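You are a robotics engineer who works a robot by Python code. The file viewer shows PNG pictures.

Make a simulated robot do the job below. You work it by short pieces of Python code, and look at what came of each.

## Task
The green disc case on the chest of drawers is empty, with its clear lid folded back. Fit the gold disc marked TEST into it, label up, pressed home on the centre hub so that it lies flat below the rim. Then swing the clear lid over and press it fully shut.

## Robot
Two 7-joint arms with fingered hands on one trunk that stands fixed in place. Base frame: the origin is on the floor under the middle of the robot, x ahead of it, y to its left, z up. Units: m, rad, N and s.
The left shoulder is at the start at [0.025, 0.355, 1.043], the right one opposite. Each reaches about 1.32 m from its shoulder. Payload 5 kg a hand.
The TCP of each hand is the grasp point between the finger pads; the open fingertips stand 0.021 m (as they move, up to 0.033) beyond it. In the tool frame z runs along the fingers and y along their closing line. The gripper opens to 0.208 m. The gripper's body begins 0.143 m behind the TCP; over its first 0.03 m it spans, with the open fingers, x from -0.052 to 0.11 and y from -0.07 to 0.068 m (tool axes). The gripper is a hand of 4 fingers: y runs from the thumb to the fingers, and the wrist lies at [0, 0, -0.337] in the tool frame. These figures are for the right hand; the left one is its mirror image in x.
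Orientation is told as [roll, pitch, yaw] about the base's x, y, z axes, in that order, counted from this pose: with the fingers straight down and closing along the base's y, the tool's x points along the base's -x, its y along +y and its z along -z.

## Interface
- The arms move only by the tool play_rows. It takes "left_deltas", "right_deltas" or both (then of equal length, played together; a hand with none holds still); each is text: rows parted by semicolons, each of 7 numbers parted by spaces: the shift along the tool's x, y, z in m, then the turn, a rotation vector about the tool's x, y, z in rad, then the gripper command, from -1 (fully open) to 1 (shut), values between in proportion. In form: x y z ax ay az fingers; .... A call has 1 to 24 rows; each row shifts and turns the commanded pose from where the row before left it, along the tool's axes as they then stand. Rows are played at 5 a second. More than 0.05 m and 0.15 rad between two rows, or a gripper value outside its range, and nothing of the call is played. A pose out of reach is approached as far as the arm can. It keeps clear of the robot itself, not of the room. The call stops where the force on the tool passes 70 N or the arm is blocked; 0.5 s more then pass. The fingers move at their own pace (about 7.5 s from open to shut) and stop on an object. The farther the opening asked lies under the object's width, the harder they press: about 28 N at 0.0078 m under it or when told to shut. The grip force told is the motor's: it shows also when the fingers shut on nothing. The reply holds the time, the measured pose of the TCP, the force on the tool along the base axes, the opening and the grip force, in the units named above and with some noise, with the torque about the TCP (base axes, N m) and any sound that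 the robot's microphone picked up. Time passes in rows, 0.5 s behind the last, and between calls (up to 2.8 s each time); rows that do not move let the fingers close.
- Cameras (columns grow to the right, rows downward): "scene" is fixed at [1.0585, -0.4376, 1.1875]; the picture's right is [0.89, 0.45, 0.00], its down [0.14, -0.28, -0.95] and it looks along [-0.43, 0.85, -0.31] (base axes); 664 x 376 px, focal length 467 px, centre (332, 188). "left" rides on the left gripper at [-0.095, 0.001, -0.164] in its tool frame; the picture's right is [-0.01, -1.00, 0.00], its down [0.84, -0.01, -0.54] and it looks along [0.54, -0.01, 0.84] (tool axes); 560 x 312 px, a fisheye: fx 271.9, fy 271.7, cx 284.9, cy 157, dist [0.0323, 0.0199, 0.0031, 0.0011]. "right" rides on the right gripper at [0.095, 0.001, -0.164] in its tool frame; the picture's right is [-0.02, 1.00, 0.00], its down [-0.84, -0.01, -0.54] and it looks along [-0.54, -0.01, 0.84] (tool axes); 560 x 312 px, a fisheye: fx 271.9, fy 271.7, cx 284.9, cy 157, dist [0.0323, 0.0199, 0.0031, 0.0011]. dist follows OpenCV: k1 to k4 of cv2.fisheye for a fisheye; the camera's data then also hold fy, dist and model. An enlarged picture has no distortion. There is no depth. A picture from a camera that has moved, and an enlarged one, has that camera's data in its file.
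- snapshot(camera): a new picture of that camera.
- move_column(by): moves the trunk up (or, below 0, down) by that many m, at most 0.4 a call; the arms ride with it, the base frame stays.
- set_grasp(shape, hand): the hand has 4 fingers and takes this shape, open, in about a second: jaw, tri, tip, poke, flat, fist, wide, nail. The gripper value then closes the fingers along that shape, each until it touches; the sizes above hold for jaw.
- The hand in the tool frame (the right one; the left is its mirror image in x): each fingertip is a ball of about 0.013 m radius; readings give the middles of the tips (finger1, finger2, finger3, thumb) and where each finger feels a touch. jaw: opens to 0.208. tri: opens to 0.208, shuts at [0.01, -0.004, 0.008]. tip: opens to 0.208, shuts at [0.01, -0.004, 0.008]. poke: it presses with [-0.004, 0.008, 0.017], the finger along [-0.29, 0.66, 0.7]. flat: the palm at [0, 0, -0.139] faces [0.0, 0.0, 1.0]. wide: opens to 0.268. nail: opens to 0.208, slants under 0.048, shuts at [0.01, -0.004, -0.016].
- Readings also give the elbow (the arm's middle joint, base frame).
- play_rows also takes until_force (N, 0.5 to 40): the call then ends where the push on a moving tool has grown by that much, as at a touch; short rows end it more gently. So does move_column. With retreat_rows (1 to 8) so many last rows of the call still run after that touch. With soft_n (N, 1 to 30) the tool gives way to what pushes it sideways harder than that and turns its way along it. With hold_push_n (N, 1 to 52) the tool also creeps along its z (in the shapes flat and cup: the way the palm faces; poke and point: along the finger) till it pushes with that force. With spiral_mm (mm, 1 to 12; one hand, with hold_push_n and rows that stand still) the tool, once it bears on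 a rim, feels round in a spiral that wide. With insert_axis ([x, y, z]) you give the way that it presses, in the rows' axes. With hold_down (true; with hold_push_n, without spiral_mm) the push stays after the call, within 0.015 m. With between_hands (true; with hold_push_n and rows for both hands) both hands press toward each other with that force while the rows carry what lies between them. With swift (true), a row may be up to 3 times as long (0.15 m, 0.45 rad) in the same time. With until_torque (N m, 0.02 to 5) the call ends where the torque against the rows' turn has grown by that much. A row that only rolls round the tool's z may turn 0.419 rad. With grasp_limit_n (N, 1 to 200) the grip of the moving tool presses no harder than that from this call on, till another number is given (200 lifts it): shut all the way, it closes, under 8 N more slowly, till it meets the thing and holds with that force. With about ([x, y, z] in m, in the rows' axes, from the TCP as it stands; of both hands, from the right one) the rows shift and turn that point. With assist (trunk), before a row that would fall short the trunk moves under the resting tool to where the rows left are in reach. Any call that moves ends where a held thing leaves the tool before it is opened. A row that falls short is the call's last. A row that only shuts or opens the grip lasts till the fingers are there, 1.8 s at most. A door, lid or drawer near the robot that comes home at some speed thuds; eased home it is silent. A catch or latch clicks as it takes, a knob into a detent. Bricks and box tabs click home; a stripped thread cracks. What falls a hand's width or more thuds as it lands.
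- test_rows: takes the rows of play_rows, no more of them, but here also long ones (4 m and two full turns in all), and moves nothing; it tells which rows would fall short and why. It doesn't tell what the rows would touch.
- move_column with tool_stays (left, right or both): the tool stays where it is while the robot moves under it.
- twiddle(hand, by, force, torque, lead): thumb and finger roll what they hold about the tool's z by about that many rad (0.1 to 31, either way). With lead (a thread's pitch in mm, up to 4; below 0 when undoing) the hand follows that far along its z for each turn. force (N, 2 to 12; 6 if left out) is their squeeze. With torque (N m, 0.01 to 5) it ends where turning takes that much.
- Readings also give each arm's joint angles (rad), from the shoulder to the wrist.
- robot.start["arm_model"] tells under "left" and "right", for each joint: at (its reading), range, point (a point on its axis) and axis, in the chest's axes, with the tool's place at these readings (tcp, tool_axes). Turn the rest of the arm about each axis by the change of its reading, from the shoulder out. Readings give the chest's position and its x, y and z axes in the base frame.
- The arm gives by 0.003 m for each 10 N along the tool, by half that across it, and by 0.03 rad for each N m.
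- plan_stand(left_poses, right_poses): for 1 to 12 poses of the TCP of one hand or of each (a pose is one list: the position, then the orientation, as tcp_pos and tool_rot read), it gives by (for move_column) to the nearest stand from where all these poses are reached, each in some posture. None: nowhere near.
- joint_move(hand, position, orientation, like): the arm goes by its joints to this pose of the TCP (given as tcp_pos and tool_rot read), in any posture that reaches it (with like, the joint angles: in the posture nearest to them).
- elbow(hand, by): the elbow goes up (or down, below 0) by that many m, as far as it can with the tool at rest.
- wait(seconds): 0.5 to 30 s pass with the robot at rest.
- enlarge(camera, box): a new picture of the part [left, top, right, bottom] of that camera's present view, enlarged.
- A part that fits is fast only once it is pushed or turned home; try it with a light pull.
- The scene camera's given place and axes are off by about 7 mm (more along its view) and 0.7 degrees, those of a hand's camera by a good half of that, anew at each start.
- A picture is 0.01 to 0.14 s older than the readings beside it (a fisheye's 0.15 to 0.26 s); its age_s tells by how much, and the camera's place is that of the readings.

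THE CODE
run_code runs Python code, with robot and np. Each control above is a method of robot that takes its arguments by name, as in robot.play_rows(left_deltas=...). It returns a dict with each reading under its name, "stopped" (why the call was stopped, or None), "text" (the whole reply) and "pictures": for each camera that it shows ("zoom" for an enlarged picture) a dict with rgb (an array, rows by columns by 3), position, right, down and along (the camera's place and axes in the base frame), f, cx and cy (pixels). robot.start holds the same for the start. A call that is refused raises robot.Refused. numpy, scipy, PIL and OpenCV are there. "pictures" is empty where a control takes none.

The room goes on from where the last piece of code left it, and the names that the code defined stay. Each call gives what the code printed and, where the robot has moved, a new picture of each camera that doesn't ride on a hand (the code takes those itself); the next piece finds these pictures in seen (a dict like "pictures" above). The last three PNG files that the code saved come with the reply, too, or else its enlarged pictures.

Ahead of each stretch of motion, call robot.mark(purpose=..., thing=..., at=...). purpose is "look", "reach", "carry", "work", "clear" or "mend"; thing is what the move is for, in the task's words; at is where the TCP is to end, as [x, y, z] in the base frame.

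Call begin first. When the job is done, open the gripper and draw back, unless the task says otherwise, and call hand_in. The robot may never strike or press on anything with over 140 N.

Request:
begin()

```text
The code runs in /workdir/runs/start0.
t: 0.0
left_tcp_pos: [0.7342, 0.3546, 1.0932]
left_tool_rot: [0.0, -0.001, 0.0]
left_force: [-0.1, 0.2, 0.1]
left_moment: [-0.03, 0.01, 0.0]
left_opening: 0.2079
left_gripper_force: 0.0
left_shape: jaw
left_fingertips: [[-0.0282, 0.1175, 0.0084], [0.0287, 0.1162, 0.008], [0.0286, -0.1161, 0.0078], [-0.0294, -0.1166, 0.0078]]
left_joint angles: [2.005, 0.648, -1.433, 1.367, -1.302, 2.011, -0.768]
left_elbow: [0.4185, 0.6349, 1.223]
right_tcp_pos: [0.6755, 0.0005, 1.1198]
right_tool_rot: [0.001, 0.0, 0.44]
right_force: [-0.5, 0.0, 0.1]
right_moment: [0.01, -0.01, 0.01]
right_opening: 0.2079
right_gripper_force: 0.1
right_shape: jaw
right_fingertips: [[0.0294, 0.1166, 0.0091], [-0.029, 0.116, 0.0088], [-0.029, -0.1159, 0.0089], [0.0291, -0.1166, 0.008]]
right_joint angles: [1.981, 0.122, -1.276, 1.211, 1.843, -2.011, -0.801]
right_elbow: [0.4969, -0.3847, 1.2471]
trunk travel left (down, up): [-0.422, 0.199]
chest position: [0.0044, 0.0002, 1.0433]
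chest axes: [[0.9998, 0.0, -0.0192], [0.0, 1.0, 0.0], [0.0192, 0.0, 0.9998]]
at 0 s; pictures: scene
```

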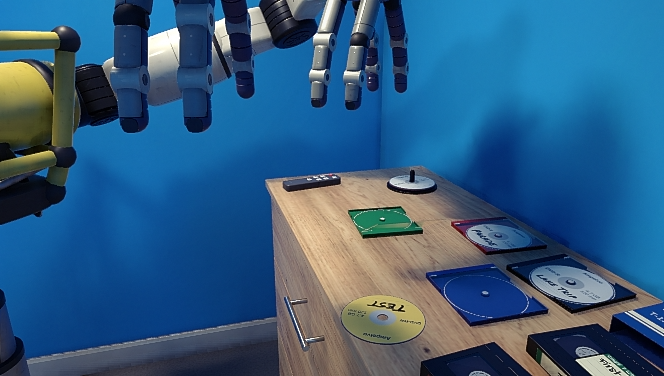

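```python
import numpy as np, cv2
from PIL import Image
print(robot.start.keys())
print(robot.start['arm_model'])
S=robot.start['pictures']['scene']
print({k:v for k,v in S.items() if k!='rgb'})
def sv(p,n,s=1):
    im=Image.fromarray(p['rgb'] if isinstance(p,dict) else p)
    if s!=1: im=im.resize((int(im.width*s),int(im.height*s)),Image.LANCZOS)
    im.save(n)
L0=robot.snapshot(camera='left')['pictures']['left']
R0=robot.snapshot(camera='right')['pictures']['right']
print({k:v for k,v in L0.items() if k!='rgb'})
print({k:v for k,v in R0.items() if k!='rgb'})
sv(S,'s.png',2);sv(L0,'l.png',2);sv(R0,'r.png',2)
```

```text
dict_keys(['stopped', 'text', 't', 'left_tcp_pos', 'left_tool_rot', 'left_force', 'left_moment', 'left_opening', 'left_gripper_force', 'left_shape', 'left_fingertips', 'left_joint angles', 'left_elbow', 'right_tcp_pos', 'right_tool_rot', 'right_force', 'right_moment', 'right_opening', 'right_gripper_force', 'right_shape', 'right_fingertips', 'right_joint angles', 'right_elbow', 'trunk travel left (down, up)', 'chest position', 'chest axes', 'pictures', 'arm_model'])
{'left': {'at': [2.00573, 0.64769, -1.43257, 1.36607, -1.30167, 2.00992, -0.76864], 'range': [[-1.15192, 2.96706], [-0.40143, 2.56563], [-2.56563, 2.56563], [0.03491, 2.51327], [-2.86234, 2.86234], [-2.00713, 2.00713], [-3.00197, 3.00197]], 'point': [[0.02, 0.2686, 0.0], [0.02, 0.3553, 0.0], [0.1306, 0.4476, 0.0514], [0.4066, 0.6334, 0.1852], [0.5227, 0.5634, 0.2604], [0.7213, 0.3553, 0.4003], [0.7223, 0.3553, 0.3453]], 'axis': [[0.0, -1.0, 0.0], [-0.4214, 0.0, 0.9069], [-0.7232, -0.6034, -0.336], [0.4927, -0.1099, -0.8632], [-0.6209, 0.6507, -0.4372], [0.7188, 0.6951, 0.0138], [-0.0192, 0.0001, 0.9998]], 'slides': [False, False, False, False, False, False, False], 'tcp': [0.7278, 0.3553, 0.0632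], 'tool_axes': [[-0.9998, 0.0, -0.0192], [0.0, 1.0, -0.0001], [0.0192, -0.0001, -0.9998]]}, 'right': {'at': [1.9806, 0.12182, -1.27653, 1.21178, 1.84377, -2.0101, -0.80058], 'range': [[-1.15192, 2.96706], [-0.40143, 2.56563], [-2.56563, 2.56563], [0.03491, 2.51327], [-2.86234, 2.86234], [-2.00713, 2.00713], [-3.00197, 3.00197]], 'point': [[0.02, -0.2686, 0.0], [0.02, -0.3553, 0.0], [0.1592, -0.3739, 0.0605], [0.4837, -0.3819, 0.2131], [0.5624, -0.2711, 0.2877], [0.662, -0.0003, 0.4257], [0.6631, -0.0003, 0.3707]], 'axis': [[0.0, -1.0, 0.0], [0.3984, 0.0, -0.9172], [0.9104, -0.1215, 0.3954], [-0.4136, -0.2878, 0.8638], [0.3116, 0.8467, 0.4313], [0.9353, -0.3534, 0.018], [0.0193, 0.0, -0.9998]], 'slides': [False, False, False, False, False, False, False], 'tcp': [0.6685, -0.0003, 0.0886], 'tool_axes': [[-0.9049, -0.4253, -0.0174], [-0.4252, 0.9051, -0.0082], [0.0193, 0.0, -0.9998]]}}
{'position': array([ 1.0585, -0.4376,  1.1875]), 'right': array([0.8943, 0.4474, 0.    ]), 'down': array([ 0.1387, -0.2772, -0.9508]), 'along': array([-0.4254,  0.8503, -0.31  ]), 'f': 467.4, 'cx': 332.0, 'cy': 188.0, 'age_s': 0.039}
{'position': array([0.8283, 0.3559, 1.2561]), 'right': array([ 1.370e-02, -9.999e-01,  4.000e-04]), 'down': array([-0.843 , -0.0113,  0.5379]), 'along': array([-0.5378, -0.0078, -0.8431]), 'f': 271.9, 'cx': 284.9, 'cy': 157.0, 'fy': 271.7, 'dist': array([0.0323, 0.0199, 0.0031, 0.0011]), 'model': 'fisheye', 'age_s': 0.174}
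{'position': array([ 0.5887, -0.0405,  1.2828]), 'right': array([-0.4114,  0.9115,  0.0012]), 'down': array([0.768, 0.346, 0.539]), 'along': array([ 0.4909,  0.2226, -0.8423]), 'f': 271.9, 'cx': 284.9, 'cy': 157.0, 'fy': 271.7, 'dist': array([0.0323, 0.0199, 0.0031, 0.0011]), 'model': 'fisheye', 'age_s': 0.213}
at 0 s; pictures: s.png, l.png, r.png
```

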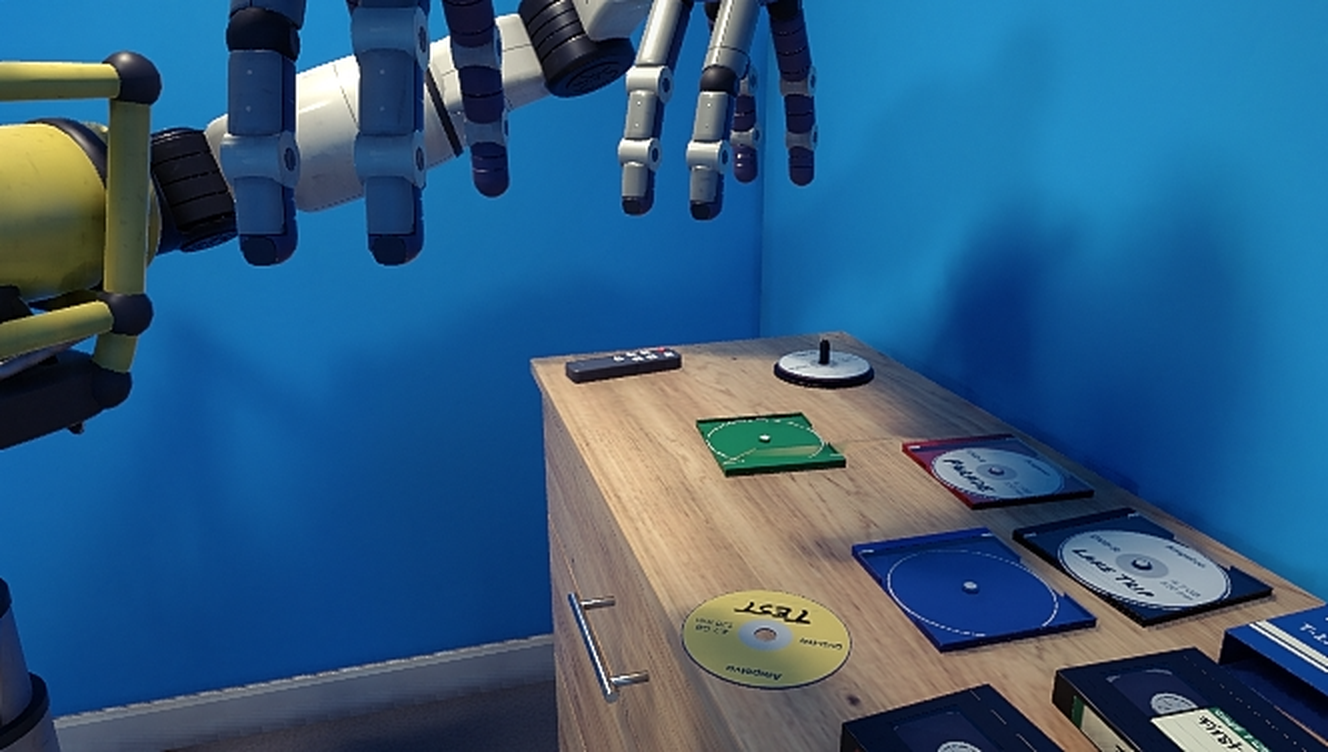

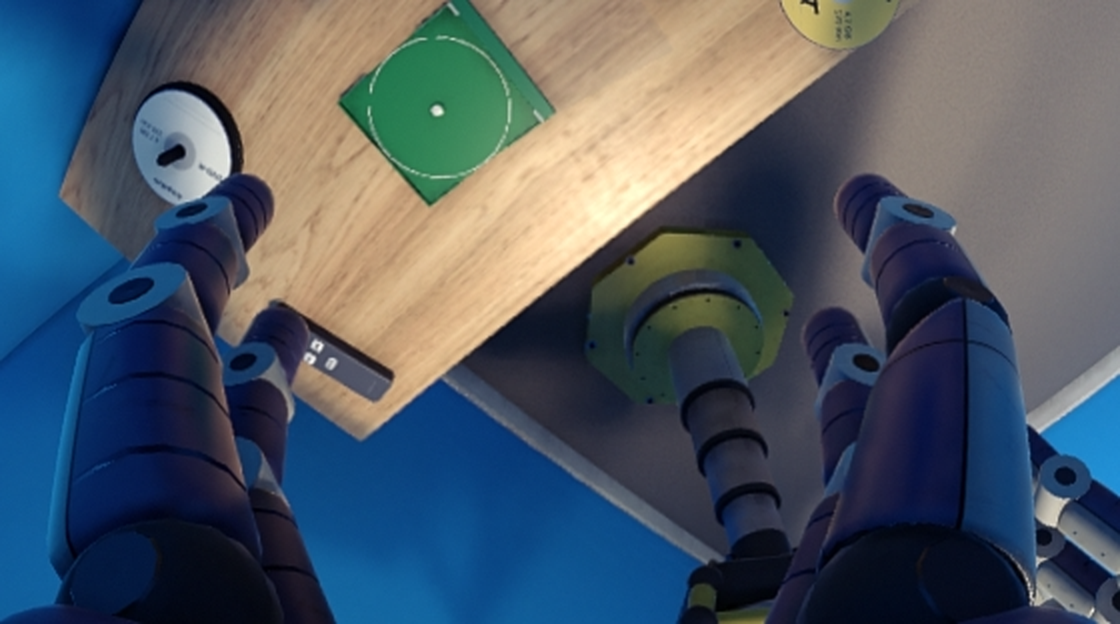

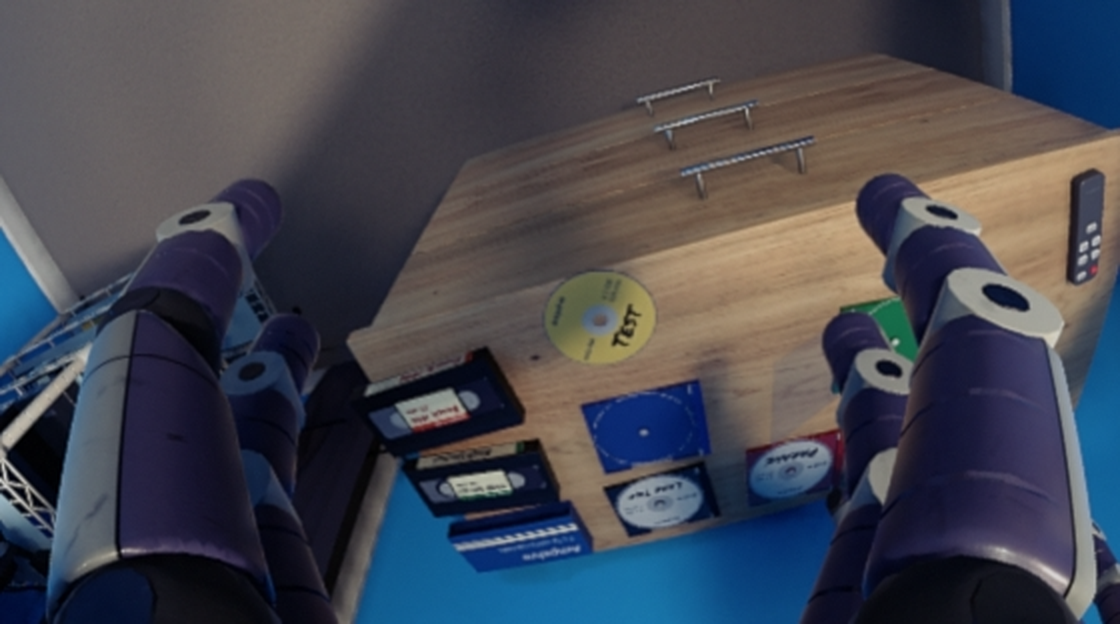

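```python
def zoom(cam,box):
    return robot.enlarge(camera=cam,box=box)['pictures']['zoom']
Z1=zoom('scene',[330,190,480,275]); Z2=zoom('scene',[320,280,450,355]); Z3=zoom('left',[150,0,320,110])
for z in (Z1,Z2,Z3): print(z['rgb'].shape,{k:v for k,v in z.items() if k!='rgb'})
sv(Z1,'a.png',2);sv(Z2,'b.png',2);sv(Z3,'c.png',2)
```

```text
(376, 664, 3) {'position': array([ 1.0585, -0.4376,  1.1875]), 'right': array([0.8943, 0.4474, 0.    ]), 'down': array([ 0.1387, -0.2772, -0.9508]), 'along': array([-0.4254,  0.8503, -0.31  ]), 'f': 2067.5, 'cx': 9.1, 'cy': -8.8, 'age_s': 0.039}
(376, 664, 3) {'position': array([ 1.0585, -0.4376,  1.1875]), 'right': array([0.8943, 0.4474, 0.    ]), 'down': array([ 0.1387, -0.2772, -0.9508]), 'along': array([-0.4254,  0.8503, -0.31  ]), 'f': 2343.2, 'cx': 66.3, 'cy': -461.2, 'age_s': 0.039}
(560, 560, 3) {'position': array([0.8283, 0.3559, 1.2561]), 'right': array([ 1.370e-02, -9.999e-01,  4.000e-04]), 'down': array([-0.843 , -0.0113,  0.5379]), 'along': array([-0.5378, -0.0078, -0.8431]), 'f': 753.9, 'cx': 451.2, 'cy': 608.8, 'age_s': 0.174}
at 0 s; pictures: a.png, b.png, c.png
```

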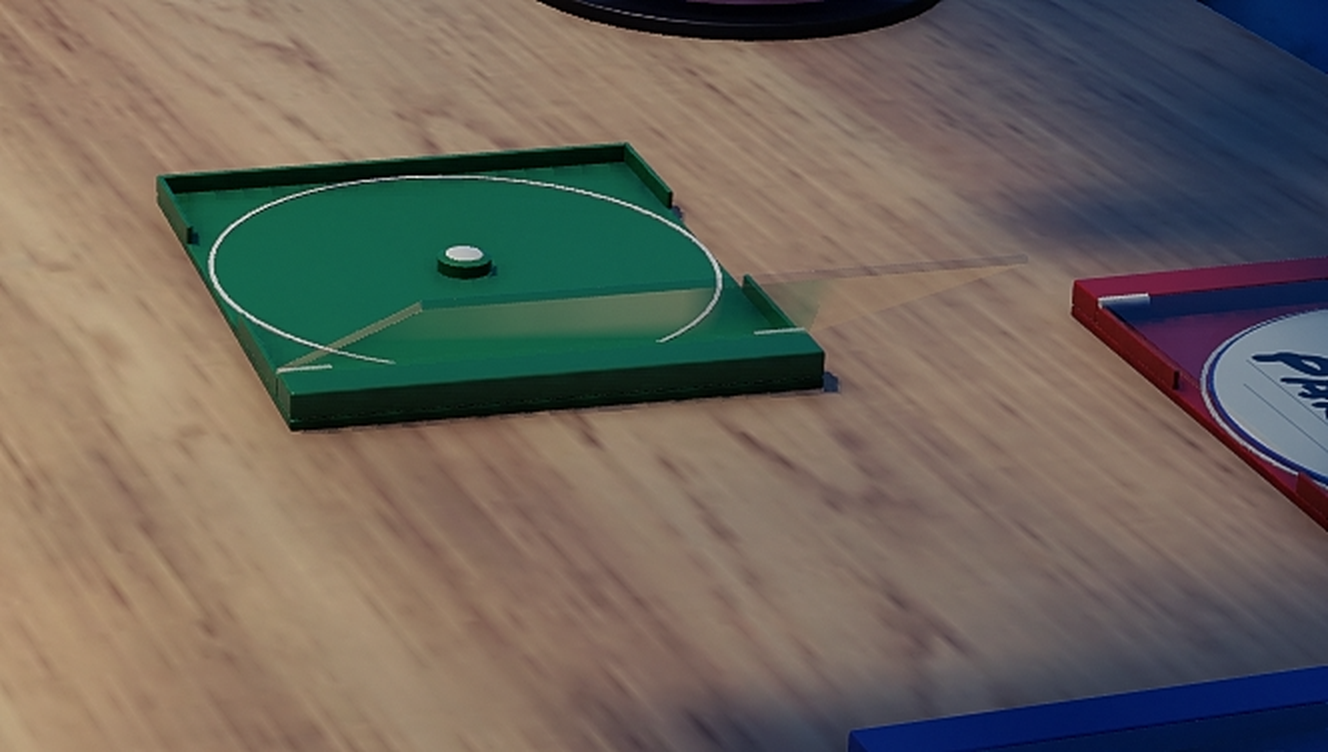

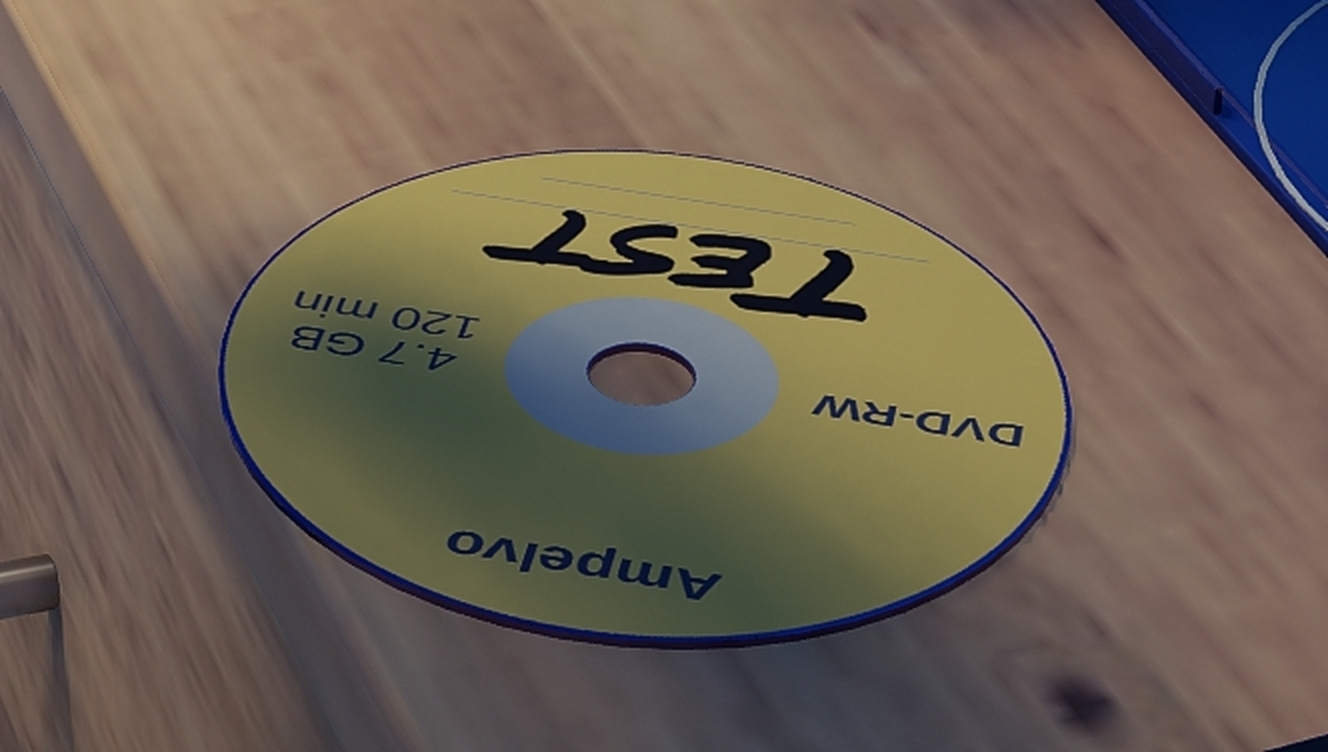

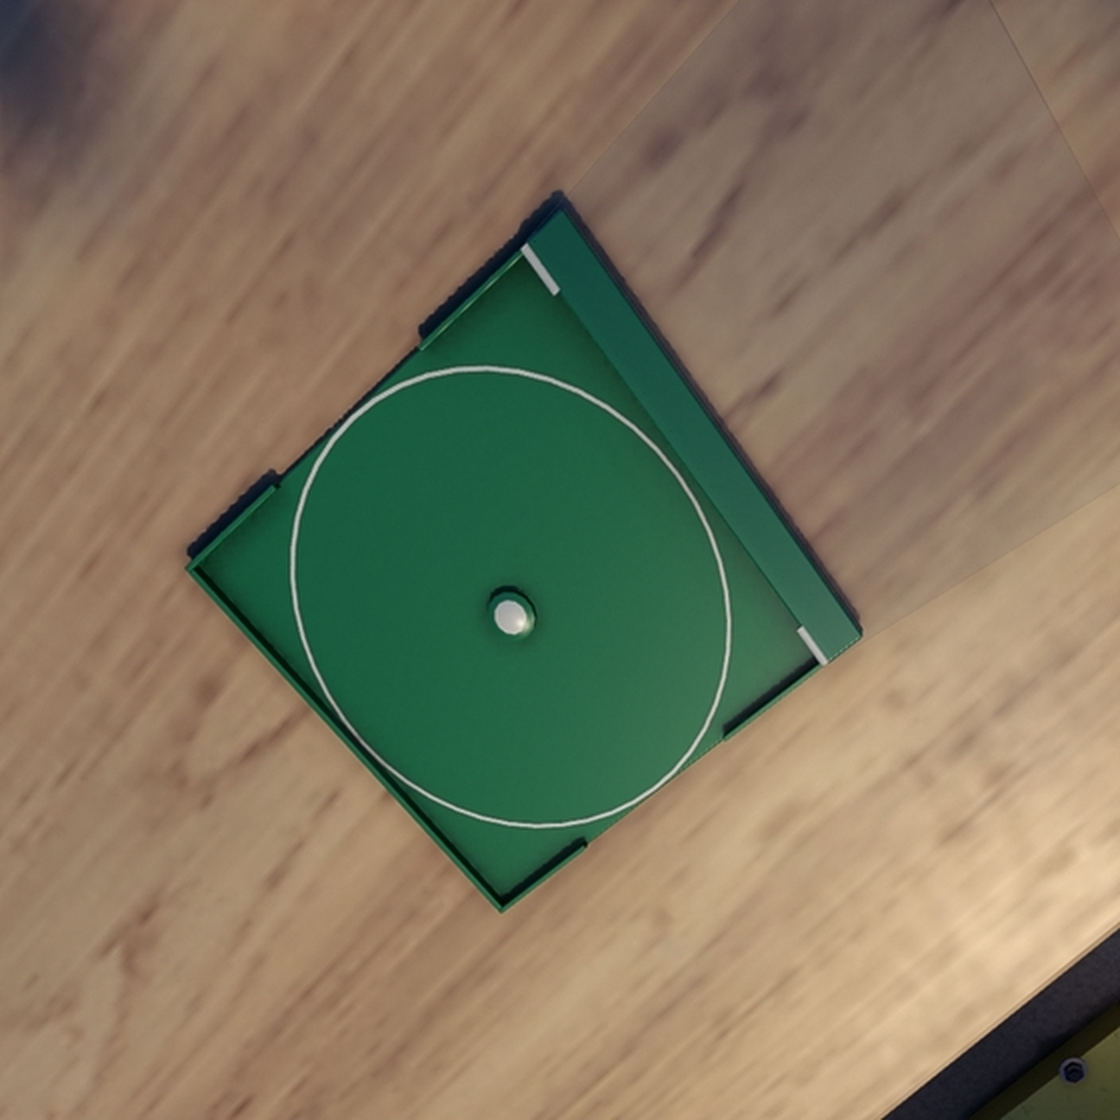

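```python
def axes(p):
    R=np.array([p['right'],p['down'],p['along']],float).T
    U,_,V=np.linalg.svd(R); return U@V
def ray(p,u,v):
    if p.get('model')=='fisheye':
        x=(u-p['cx'])/p['f']; y=(v-p['cy'])/p['fy']; td=np.hypot(x,y); th=td; k=p['dist']
        for i in range(20):
            f=th*(1+k[0]*th**2+k[1]*th**4+k[2]*th**6+k[3]*th**8)-td
            df=1+3*k[0]*th**2+5*k[1]*th**4+7*k[2]*th**6+9*k[3]*th**8
            th-=f/df
        d=np.array([np.sin(th)*x/max(td,1e-9),np.sin(th)*y/max(td,1e-9),np.cos(th)])
    else:
        d=np.array([(u-p['cx'])/p['f'],(v-p['cy'])/p['f'],1.]); d/=np.linalg.norm(d)
    return np.array(p['position'],float),axes(p)@d
def proj(p,X):
    c=axes(p).T@(np.array(X,float)-p['position'])
    if p.get('model')=='fisheye':
        r=np.hypot(c[0],c[1]); th=np.arctan2(r,c[2]); k=p['dist']
        td=th*(1+k[0]*th**2+k[1]*th**4+k[2]*th**6+k[3]*th**8)
        return np.array([p['cx']+p['f']*td*c[0]/r,p['cy']+p['fy']*td*c[1]/r])
    return np.array([p['cx']+p['f']*c[0]/c[2],p['cy']+p['f']*c[1]/c[2]])
def tri(*obs):
    A=np.zeros((3,3));b=np.zeros(3);rs=[]
    for p,u,v in obs:
        o,d=ray(p,u,v); M=np.eye(3)-np.outer(d,d); A+=M;b+=M@o;rs.append((o,M))
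    X=np.linalg.solve(A,b)
    return X.round(4),[round(float(np.linalg.norm(M@(X-o))),4) for o,M in rs]
def onz(p,u,v,z):
    o,d=ray(p,u,v); return o+d*(z-o[2])/d[2]
np.set_printoptions(precision=4,suppress=True)
h=lambda x:(x-0.5)/2
print('hub',tri((Z1,h(464),h(253)),(Z3,h(510),h(617))))
print('c far-left',tri((Z1,h(158),h(177)),(Z3,h(502),h(911))))
print('c far-right',tri((Z1,h(628),h(144)),(Z3,h(186),h(569))))
print('c near-left',tri((Z1,h(290),h(393)),(Z3,h(861),h(636))))
print('c near-right',tri((Z1,h(823),h(352)),(Z3,h(564),h(210))))
Z4=zoom('right',[260,120,340,200]); Z5=zoom('left',[380,0,470,60]); Z6=zoom('right',[370,130,470,240])
for z in (Z4,Z5,Z6): print(z['rgb'].shape,{k:v for k,v in z.items() if k in('f','cx','cy')})
sv(Z4,'a.png',2);sv(Z5,'b.png',2);sv(Z6,'c.png',2)
```

```text
hub (array([0.7361, 0.4639, 0.8066]), [0.0051, 0.0051])
c far-left (array([0.6474, 0.4776, 0.8059]), [0.006, 0.006])
c far-right (array([0.7485, 0.5513, 0.8089]), [0.0045, 0.0045])
c near-left (array([0.732 , 0.3647, 0.8067]), [0.0055, 0.0055])
c near-right (array([0.8331, 0.4382, 0.8093]), [0.0038, 0.0038])
(560, 560, 3) {'f': 1867.5, 'cx': 173.3, 'cy': 258.6}
(560, 560, 3) {'f': 1097.5, 'cx': -415.1, 'cy': 905.1}
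(560, 560, 3) {'f': 1139.2, 'cx': -368.7, 'cy': 137.2}
at 0 s; pictures: a.png, b.png, c.png
```

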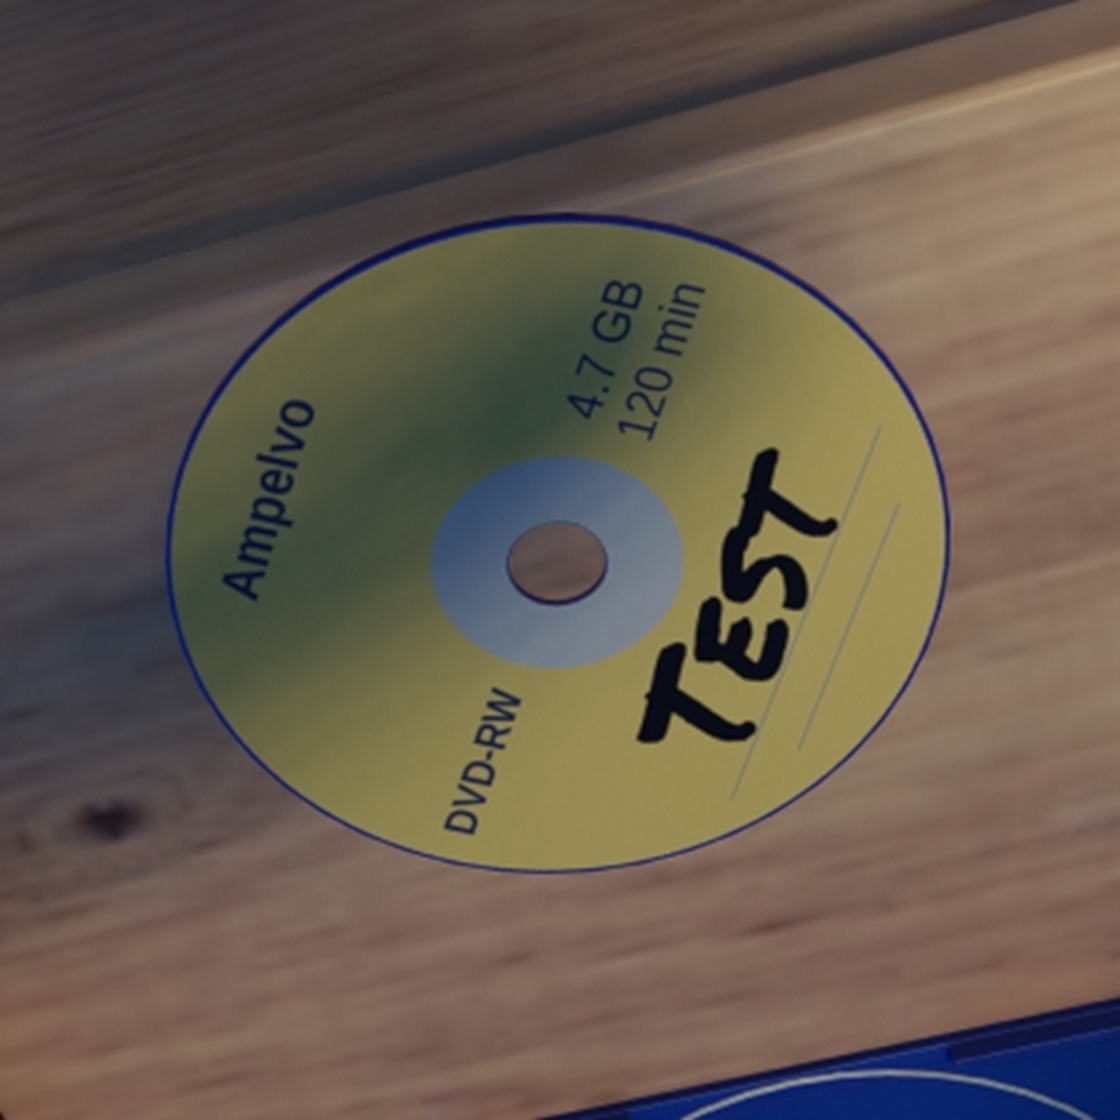

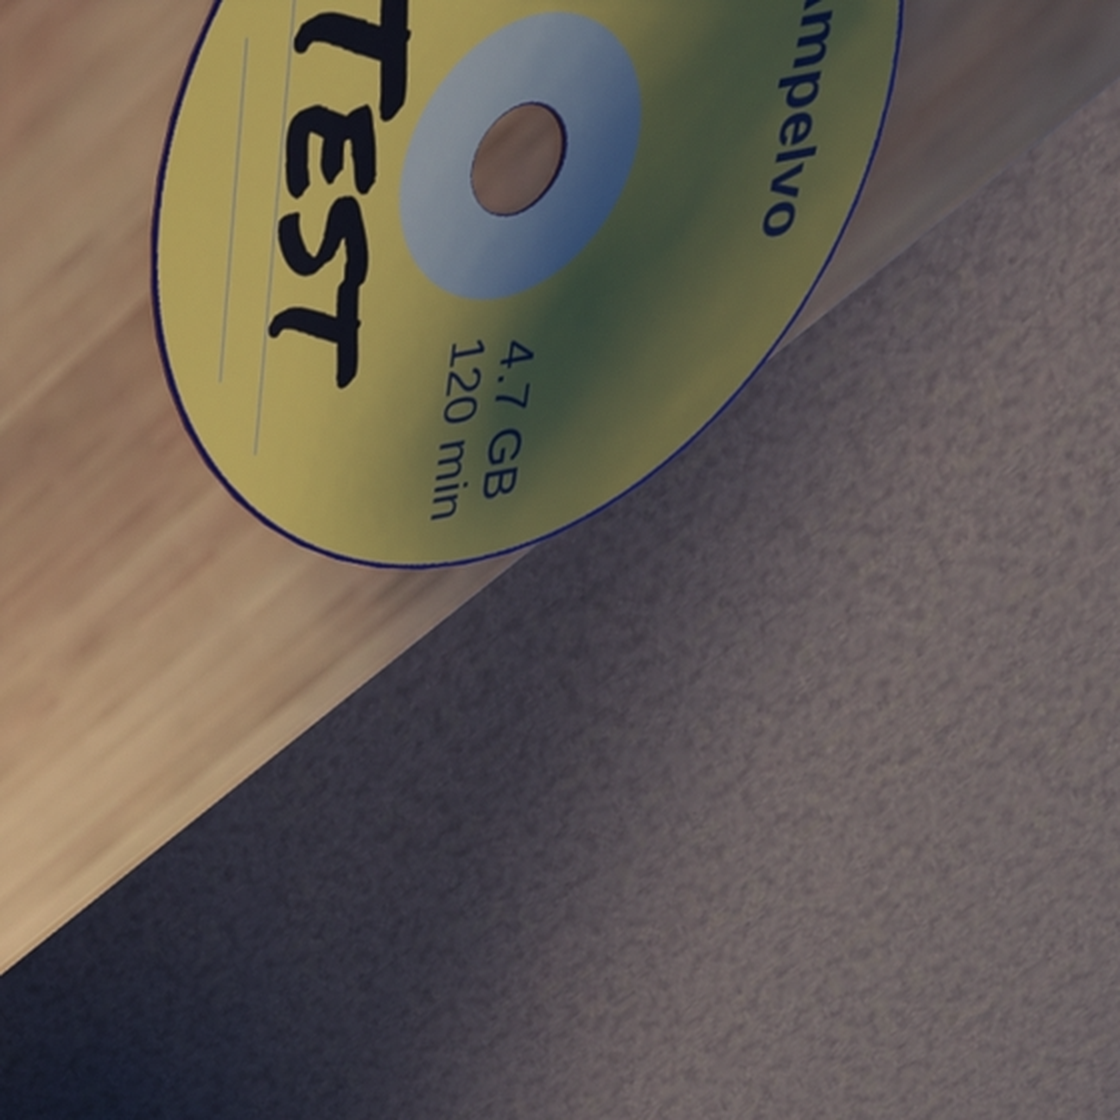

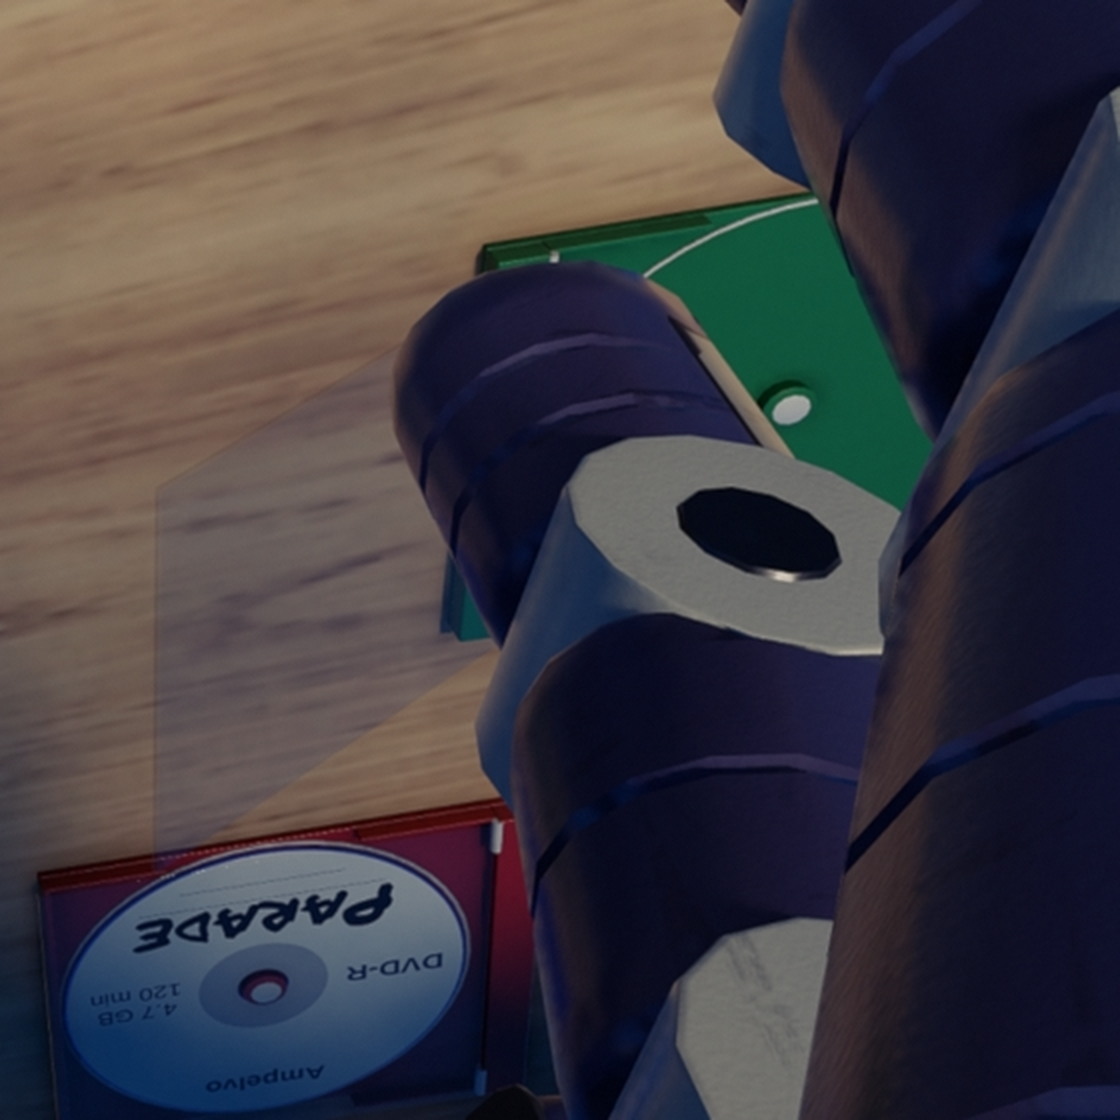

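```python
print('disc',tri((Z2,h(641.5),h(374)),(Z4,h(557),h(563)),(Z5,h(519),h(158.5))))
print('disc LR',tri((Z4,h(557),h(563)),(Z5,h(519),h(158.5))))
print('hub LR',tri((Z6,h(792),h(409)),(Z3,h(510),h(617))))
print('lid corner',tri((Z6,h(157),h(490)),(Z1,h(421),h(302))))
Z7=zoom('scene',[100,60,260,150]); Z8=zoom('scene',[300,55,420,120]); Z9=zoom('scene',[340,195,450,245])
sv(Z7,'a.png',2);sv(Z8,'b.png',2);sv(Z9,'c.png',2)
```

```text
disc (array([0.8649, 0.1247, 0.7949]), [0.0048, 0.0036, 0.0046])
disc LR (array([0.8692, 0.1247, 0.7883]), [0.0018, 0.0018])
hub LR (array([0.7415, 0.4652, 0.8044]), [0.0011, 0.0011])
lid corner (array([0.7933, 0.272 , 0.8772]), [0.0017, 0.0017])
at 0 s; pictures: a.png, b.png, c.png
```

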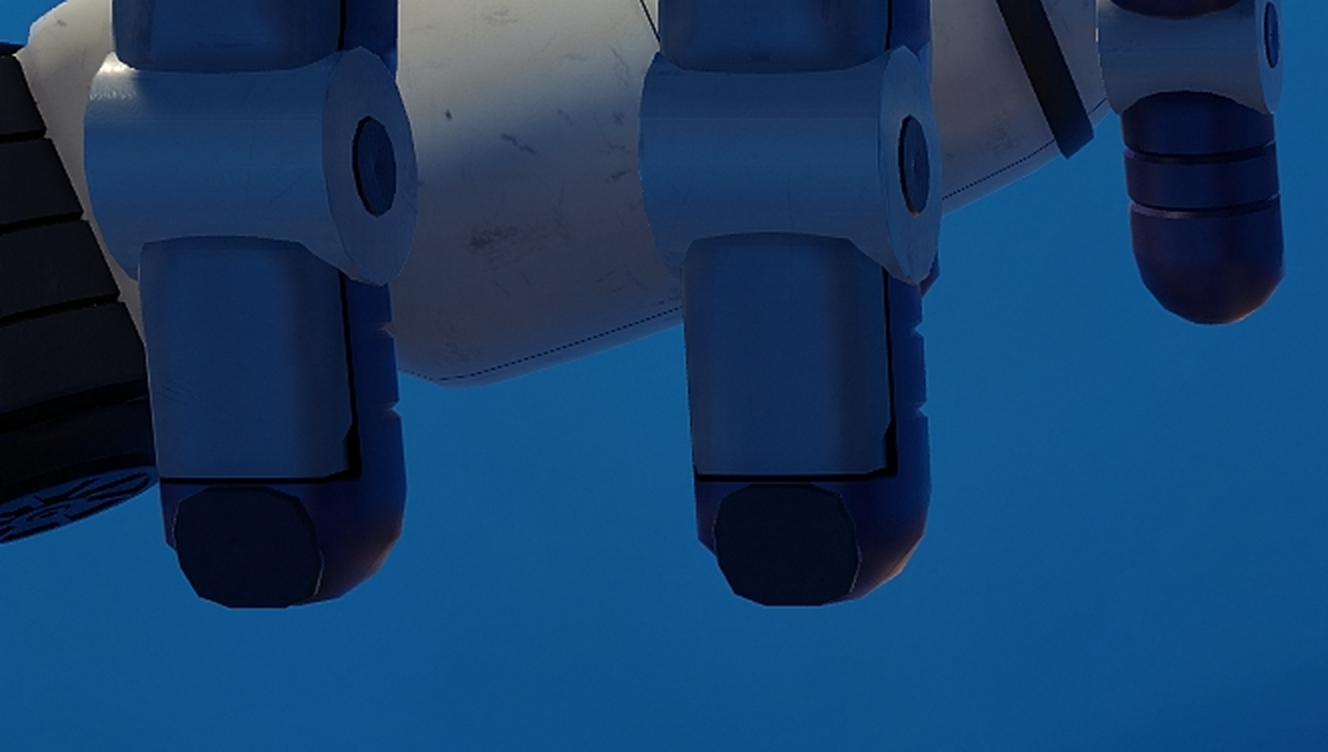

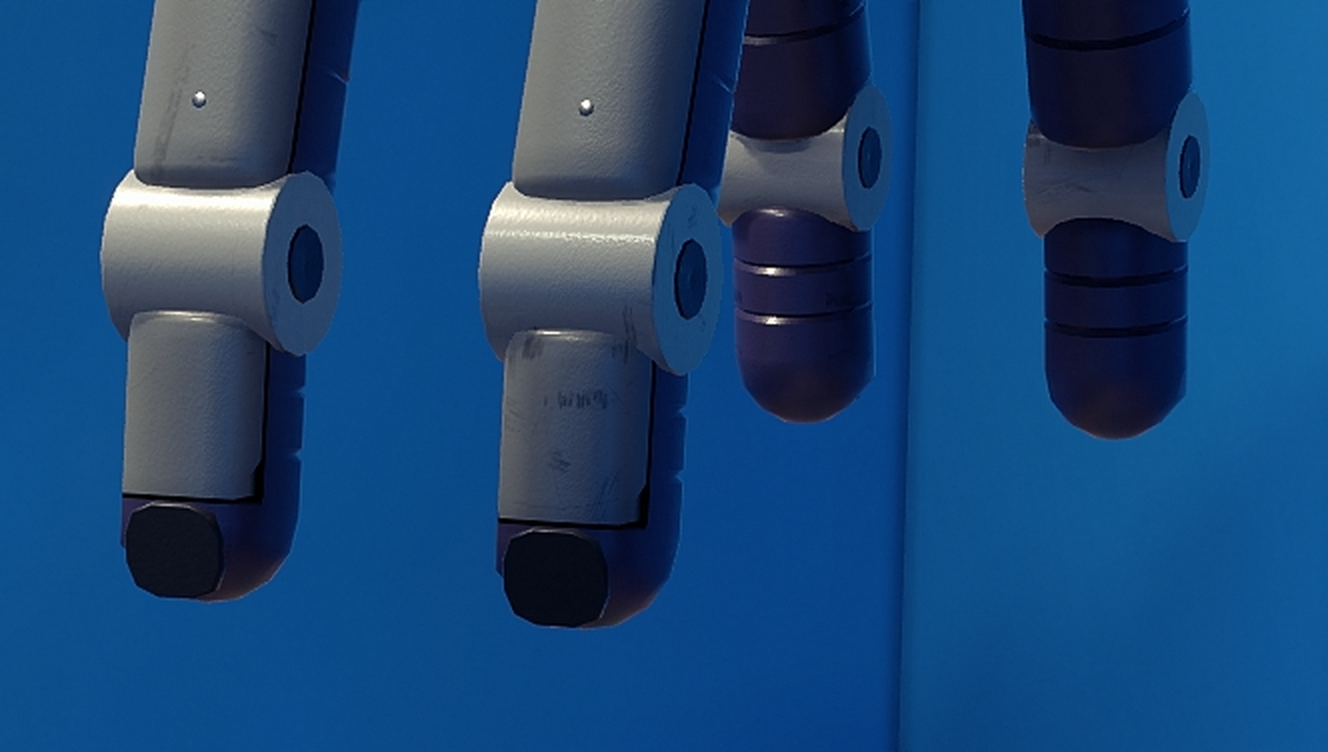

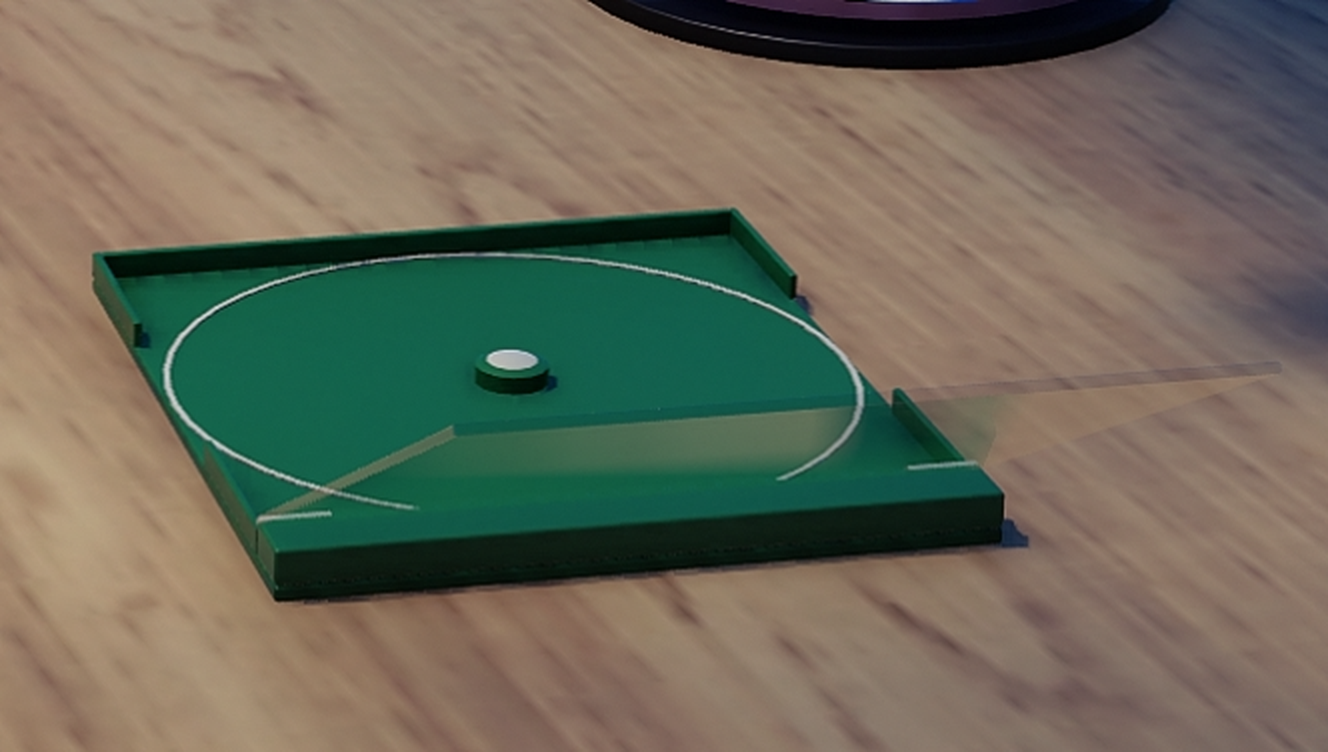

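```python
from scipy.spatial.transform import Rotation as Ro
from scipy.optimize import least_squares
from scipy import ndimage as ndi
R0t=np.diag([-1.,1,-1])
def Rt(rot): return Ro.from_euler('xyz',rot).as_matrix()@R0t
def rot_of(R): return Ro.from_matrix(R@R0t).as_euler('xyz')
def pose(r,hd): return np.array(r[hd+'_tcp_pos']),Rt(r[hd+'_tool_rot'])
def tips(r,hd):
    p,R=pose(r,hd); return p+np.array(r[hd+'_fingertips'])@R.T
st=robot.start
for t in tips(st,'right'): print('R',t,proj(Z7,t)*2+.5, proj(R0,t)*2+.5)
for t in tips(st,'left'): print('L',t,proj(Z8,t)*2+.5, proj(L0,t)*2+.5)
def label_edge(p,c,rmin,n=72):
    im=p['rgb'].astype(float); y=(im[...,0]+im[...,1])/2-im[...,2]; g=im[...,1]
    out=[]
    for a in np.linspace(0,2*np.pi,n,endpoint=False):
        r=np.arange(rmin,400,0.25); u=c[0]+r*np.cos(a); v=c[1]+r*np.sin(a)
        ok=(u>1)&(v>1)&(u<im.shape[1]-2)&(v<im.shape[0]-2); u,v=u[ok],v[ok]
        if len(u)<30: continue
        gb=ndi.map_coordinates(g-im[...,2],[v,u],order=1); gg=ndi.map_coordinates(g,[v,u],order=1)
        idx=np.where(gb<-9)[0]
        ex=ndi.map_coordinates(2*g-im[...,0]-im[...,2],[v,u],order=1)
        j=np.where(ex>25)[0]
        if len(j)==0: continue
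        j=j[-1]
        if j+16>=len(u) or j<16: continue
        d=np.gradient(ndi.gaussian_filter1d(gg,2)); k=j-14+np.argmin(d[j-14:j+14])
        out.append((u[k],v[k]))
    return np.array(out)
E2=label_edge(Z2,(320,187),80);E4=label_edge(Z4,(278,281),80);E5=label_edge(Z5,(259,79),80)
def fitc(P):
    f=lambda q:np.hypot(P[:,0]-q[0],P[:,1]-q[1])-q[2]
    s=least_squares(f,[*P[:,:2].mean(0),0.06],loss='soft_l1',f_scale=0.0003); return s.x,np.median(abs(s.fun))
for p,E in((Z2,E2),(Z4,E4),(Z5,E5)):
    print(len(E),fitc(np.array([onz(p,u,v,0.797) for u,v in E])))
```

```text
R [0.5992 0.0935 1.1108] [924.7608 267.2293] [886.2684 211.7676]
R [0.6523 0.1178 1.1111] [1260.4002  266.7928] [849.8699 340.7833]
R [ 0.7511 -0.092   1.1108] [885.414  498.8128] [301.203  347.9812]
R [ 0.6988 -0.1174  1.1117] [384.034  490.0503] [259.8823 222.5845]
L [0.7624 0.4721 1.0848] [1144.6172  402.119 ] [253.8718 212.2521]
L [0.7055 0.4708 1.0852] [846.5968 385.7081] [291.2049 339.0666]
L [0.7056 0.2385 1.0854] [265.1507 536.6417] [845.4384 345.2386]
L [0.7636 0.238  1.0854] [627.2703 561.4254] [885.5486 217.7056]
72 (array([0.8607, 0.123 , 0.061 ]), np.float64(0.00017444766494792777))
72 (array([0.8661, 0.1212, 0.0601]), np.float64(7.168886483807646e-05))
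47 (array([0.8666, 0.1302, 0.0588]), np.float64(5.7371744518849854e-05))
at 0 s; pictures: none, as the robot has not moved
```

```python
def corr(p,d):
    q=dict(p); A=axes(p); A2=A@Ro.from_rotvec(d[3:]).as_matrix()
    q['position']=np.array(p['position'])+A@d[:3]; q['right'],q['down'],q['along']=A2.T; return q
names=['zt','dx','dy','cx','cy','cyaw','W','La','Lb','H','hh','lang','ll','hx','rl']
x0=dict(zt=.795,dx=.866,dy=.125,cx=.739,cy=.465,cyaw=0.63,W=.0625,La=.0625,Lb=.0795,H=.009,hh=.008,lang=0.6,ll=.125,hx=.064,rl=.059)
def casept(q,a,b,z):  # a: toward wall behind chest, b: away from the hinge
    c,s=np.cos(q['cyaw']),np.sin(q['cyaw']); return np.array([q['cx']+a*c-b*s,q['cy']+a*s+b*c,q['zt']+z])
P={'hub':lambda q:casept(q,0,0,q['hh']),
 'fl':lambda q:casept(q,-q['W'],q['La'],q['H']),'fr':lambda q:casept(q,q['W'],q['La'],q['H']),
 'nl':lambda q:casept(q,-q['W'],-q['Lb'],q['H']),'nr':lambda q:casept(q,q['W'],-q['Lb'],q['H']),
 'nl0':lambda q:casept(q,-q['W'],-q['Lb'],0),'nr0':lambda q:casept(q,q['W'],-q['Lb'],0),
 'hl':lambda q:casept(q,-q['W'],-q['hx'],q['H']),'hr':lambda q:casept(q,q['W'],-q['hx'],q['H']),
 'll':lambda q:casept(q,-q['W'],-q['hx']-q['ll']*np.cos(q['lang']),q['H']+q['ll']*np.sin(q['lang'])),
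 'lr':lambda q:casept(q,q['W'],-q['hx']-q['ll']*np.cos(q['lang']),q['H']+q['ll']*np.sin(q['lang'])),
 'disc':lambda q:np.array([q['dx'],q['dy'],q['zt']+.0014])}
obs=[('s',Z9,'hub',512,359),('s',Z9,'fl',93,254),('s',Z9,'fr',736,208),('s',Z9,'nl',277,551),('s',Z9,'nr',1003,493),('s',Z9,'nl0',277,601),('s',Z9,'nr0',1001,542),
('s',Z9,'hl',257,520),('s',Z9,'hr',977,463),('s',Z9,'ll',453,430),('s',Z9,'lr',1280,367),('s',Z2,'disc',641.5,374),
('l',Z3,'hub',510,617),('l',Z3,'fl',502,912),('l',Z3,'fr',185,569),('l',Z3,'nl',861,636),('l',Z3,'nr',564,210),('l',Z3,'hl',824,663),('l',Z3,'hr',524,247),('l',Z5,'disc',519,158.5),
('r',Z6,'hub',792,409),('r',Z6,'ll',157,490),('r',Z4,'disc',557,563),('r',Z6,'nl0',484,244)]
nomt=np.array([[.029,.1165,.0083],[-.029,.1165,.0083],[-.029,-.1165,.0083],[.029,-.1165,.0083]])
pR,RR=pose(st,'right');pL,RL=pose(st,'left')
tR=pR+nomt@RR.T; tL=pL+(nomt*[-1,1,1])@RL.T
kn=[('s',Z7,tR[3],284,489),('s',Z7,tR[2],813,489),('s',Z7,tR[1],1207,247),('s',Z8,tL[2],210,512),('s',Z8,tL[3],589,537),('s',Z8,tL[1],805,353),('s',Z8,tL[0],1116,368)]
edges=[('s',Z2,E2),('r',Z4,E4),('l',Z5,E5)]
def unpack(x): return dict(zip(names,x[:len(names)])),dict(s=x[-18:-12],l=x[-12:-6],r=x[-6:])
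def res(x):
    q,d=unpack(x); r=[]
    for c,p,n,u,v in obs: r+=list((proj(corr(p,d[c]),P[n](q))-[u/2,v/2])/0.7)
    for c,p,X,u,v in kn: r+=list((proj(corr(p,d[c]),X)-[u/2,v/2])/3)
    for c,p,E in edges:
        pc=corr(p,d[c])
        for u,v in E[::4]:
            X=onz(pc,u+.5,v+.5,q['zt']+.0014); r.append((np.hypot(X[0]-q['dx'],X[1]-q['dy'])-q['rl'])/.0003)
    r+=list(d['s']/[.005,.005,.009,.01,.01,.01]);r+=list(d['l']/[.003,.003,.005,.006,.006,.006]);r+=list(d['r']/[.003,.003,.005,.006,.006,.006])
    r+=[(q['W']-.0625)/.001,(q['rl']-.059)/.001]
    return np.array(r)
s=least_squares(res,np.r_[[x0[n] for n in names],np.zeros(18)],x_scale=.001,loss='soft_l1')
Q,D=unpack(s.x); sd=np.sqrt(np.diag(np.linalg.inv(s.jac.T@s.jac)))
for n,e in zip(names,sd): print(n,round(Q[n],4),round(e,4))
print(D); print(s.fun[:60].round(1))
zt=Q['zt']
def incase(X):
    c,s_=np.cos(Q['cyaw']),np.sin(Q['cyaw']); v=X-[Q['cx'],Q['cy'],Q['zt']]; return np.array([v[0]*c+v[1]*s_,-v[0]*s_+v[1]*c,v[2]])
for u,v in((586,846),(725,738),(275,487),(421,348)): print('cut',incase(onz(corr(Z3,D['l']),u/2,v/2,zt+Q['H'])))
Ee=np.array([onz(corr(Z5,D['l']),u/2,v/2,zt) for u,v in((0,974),(300,737),(860,287))]+[onz(corr(Z3,D['l']),u/2,v/2,zt) for u,v in((884,1119),(1119,928))])
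print(Ee)
e=Ee[-2]-Ee[2]; e/=np.linalg.norm(e); n_=np.array([e[1],-e[0],0]); print(e,np.arctan2(n_[1],n_[0]),(P['disc'](Q)-Ee)@n_, (P['hub'](Q)-Ee[0])@n_)
```

```text
zt 0.7991 0.0019
dx 0.8623 0.0015
dy 0.1231 0.0023
cx 0.7372 0.0016
cy 0.4611 0.0038
cyaw 0.634 0.0034
W 0.0623 0.0004
La 0.063 0.0007
Lb 0.078 0.0007
H 0.009 0.0003
hh 0.007 0.0004
lang 0.5048 0.0021
ll 0.1319 0.0009
hx 0.065 0.0006
rl 0.0593 0.0003
{'s': array([ 0.0003, -0.0029,  0.0158, -0.005 ,  0.0069,  0.0089]), 'l': array([ 0.002 ,  0.0042, -0.0024, -0.0028,  0.0034,  0.0084]), 'r': array([ 0.0023, -0.0002,  0.0035, -0.0002,  0.0022, -0.0099])}
[-0.2  0.1  1.2 -3.9  0.1 -3.7 -0.5  1.   0.4  0.3 -1.1  1.3 -0.3  0.7
  0.3  0.6 -0.9  0.3  1.7  0.4  0.1 -0.4 -0.1 -0.1  0.1  0.1 -0.4  0.1
  1.  -1.2 -0.2  0.1 -1.7  0.4  0.5  0.6 -0.4 -0.1 -0.1  0.9  0.   0.3
  0.4 -0.2  0.2  0.7 -0.  -0.3  0.9  0.2 -0.8 -0.2  0.  -0.2  0.5  0.3
 -0.7 -0.2  0.3  0.1]
cut [-0.0621  0.0271  0.009 ]
cut [-0.0618 -0.0283  0.009 ]
cut [0.0617 0.0275 0.009 ]
cut [ 0.0617 -0.0281  0.009 ]
[[0.7306 0.1823 0.7991]
 [0.7741 0.1342 0.7991]
 [0.8453 0.0569 0.7991]
 [0.571  0.3545 0.7991]
 [0.6418 0.2785 0.7991]]
[-0.6779  0.7352  0.    ] 0.7448874237664526 [0.0567 0.0574 0.0574 0.0574 0.0568] 0.19387826390933788
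at 0 s; pictures: none, as the robot has not moved
```

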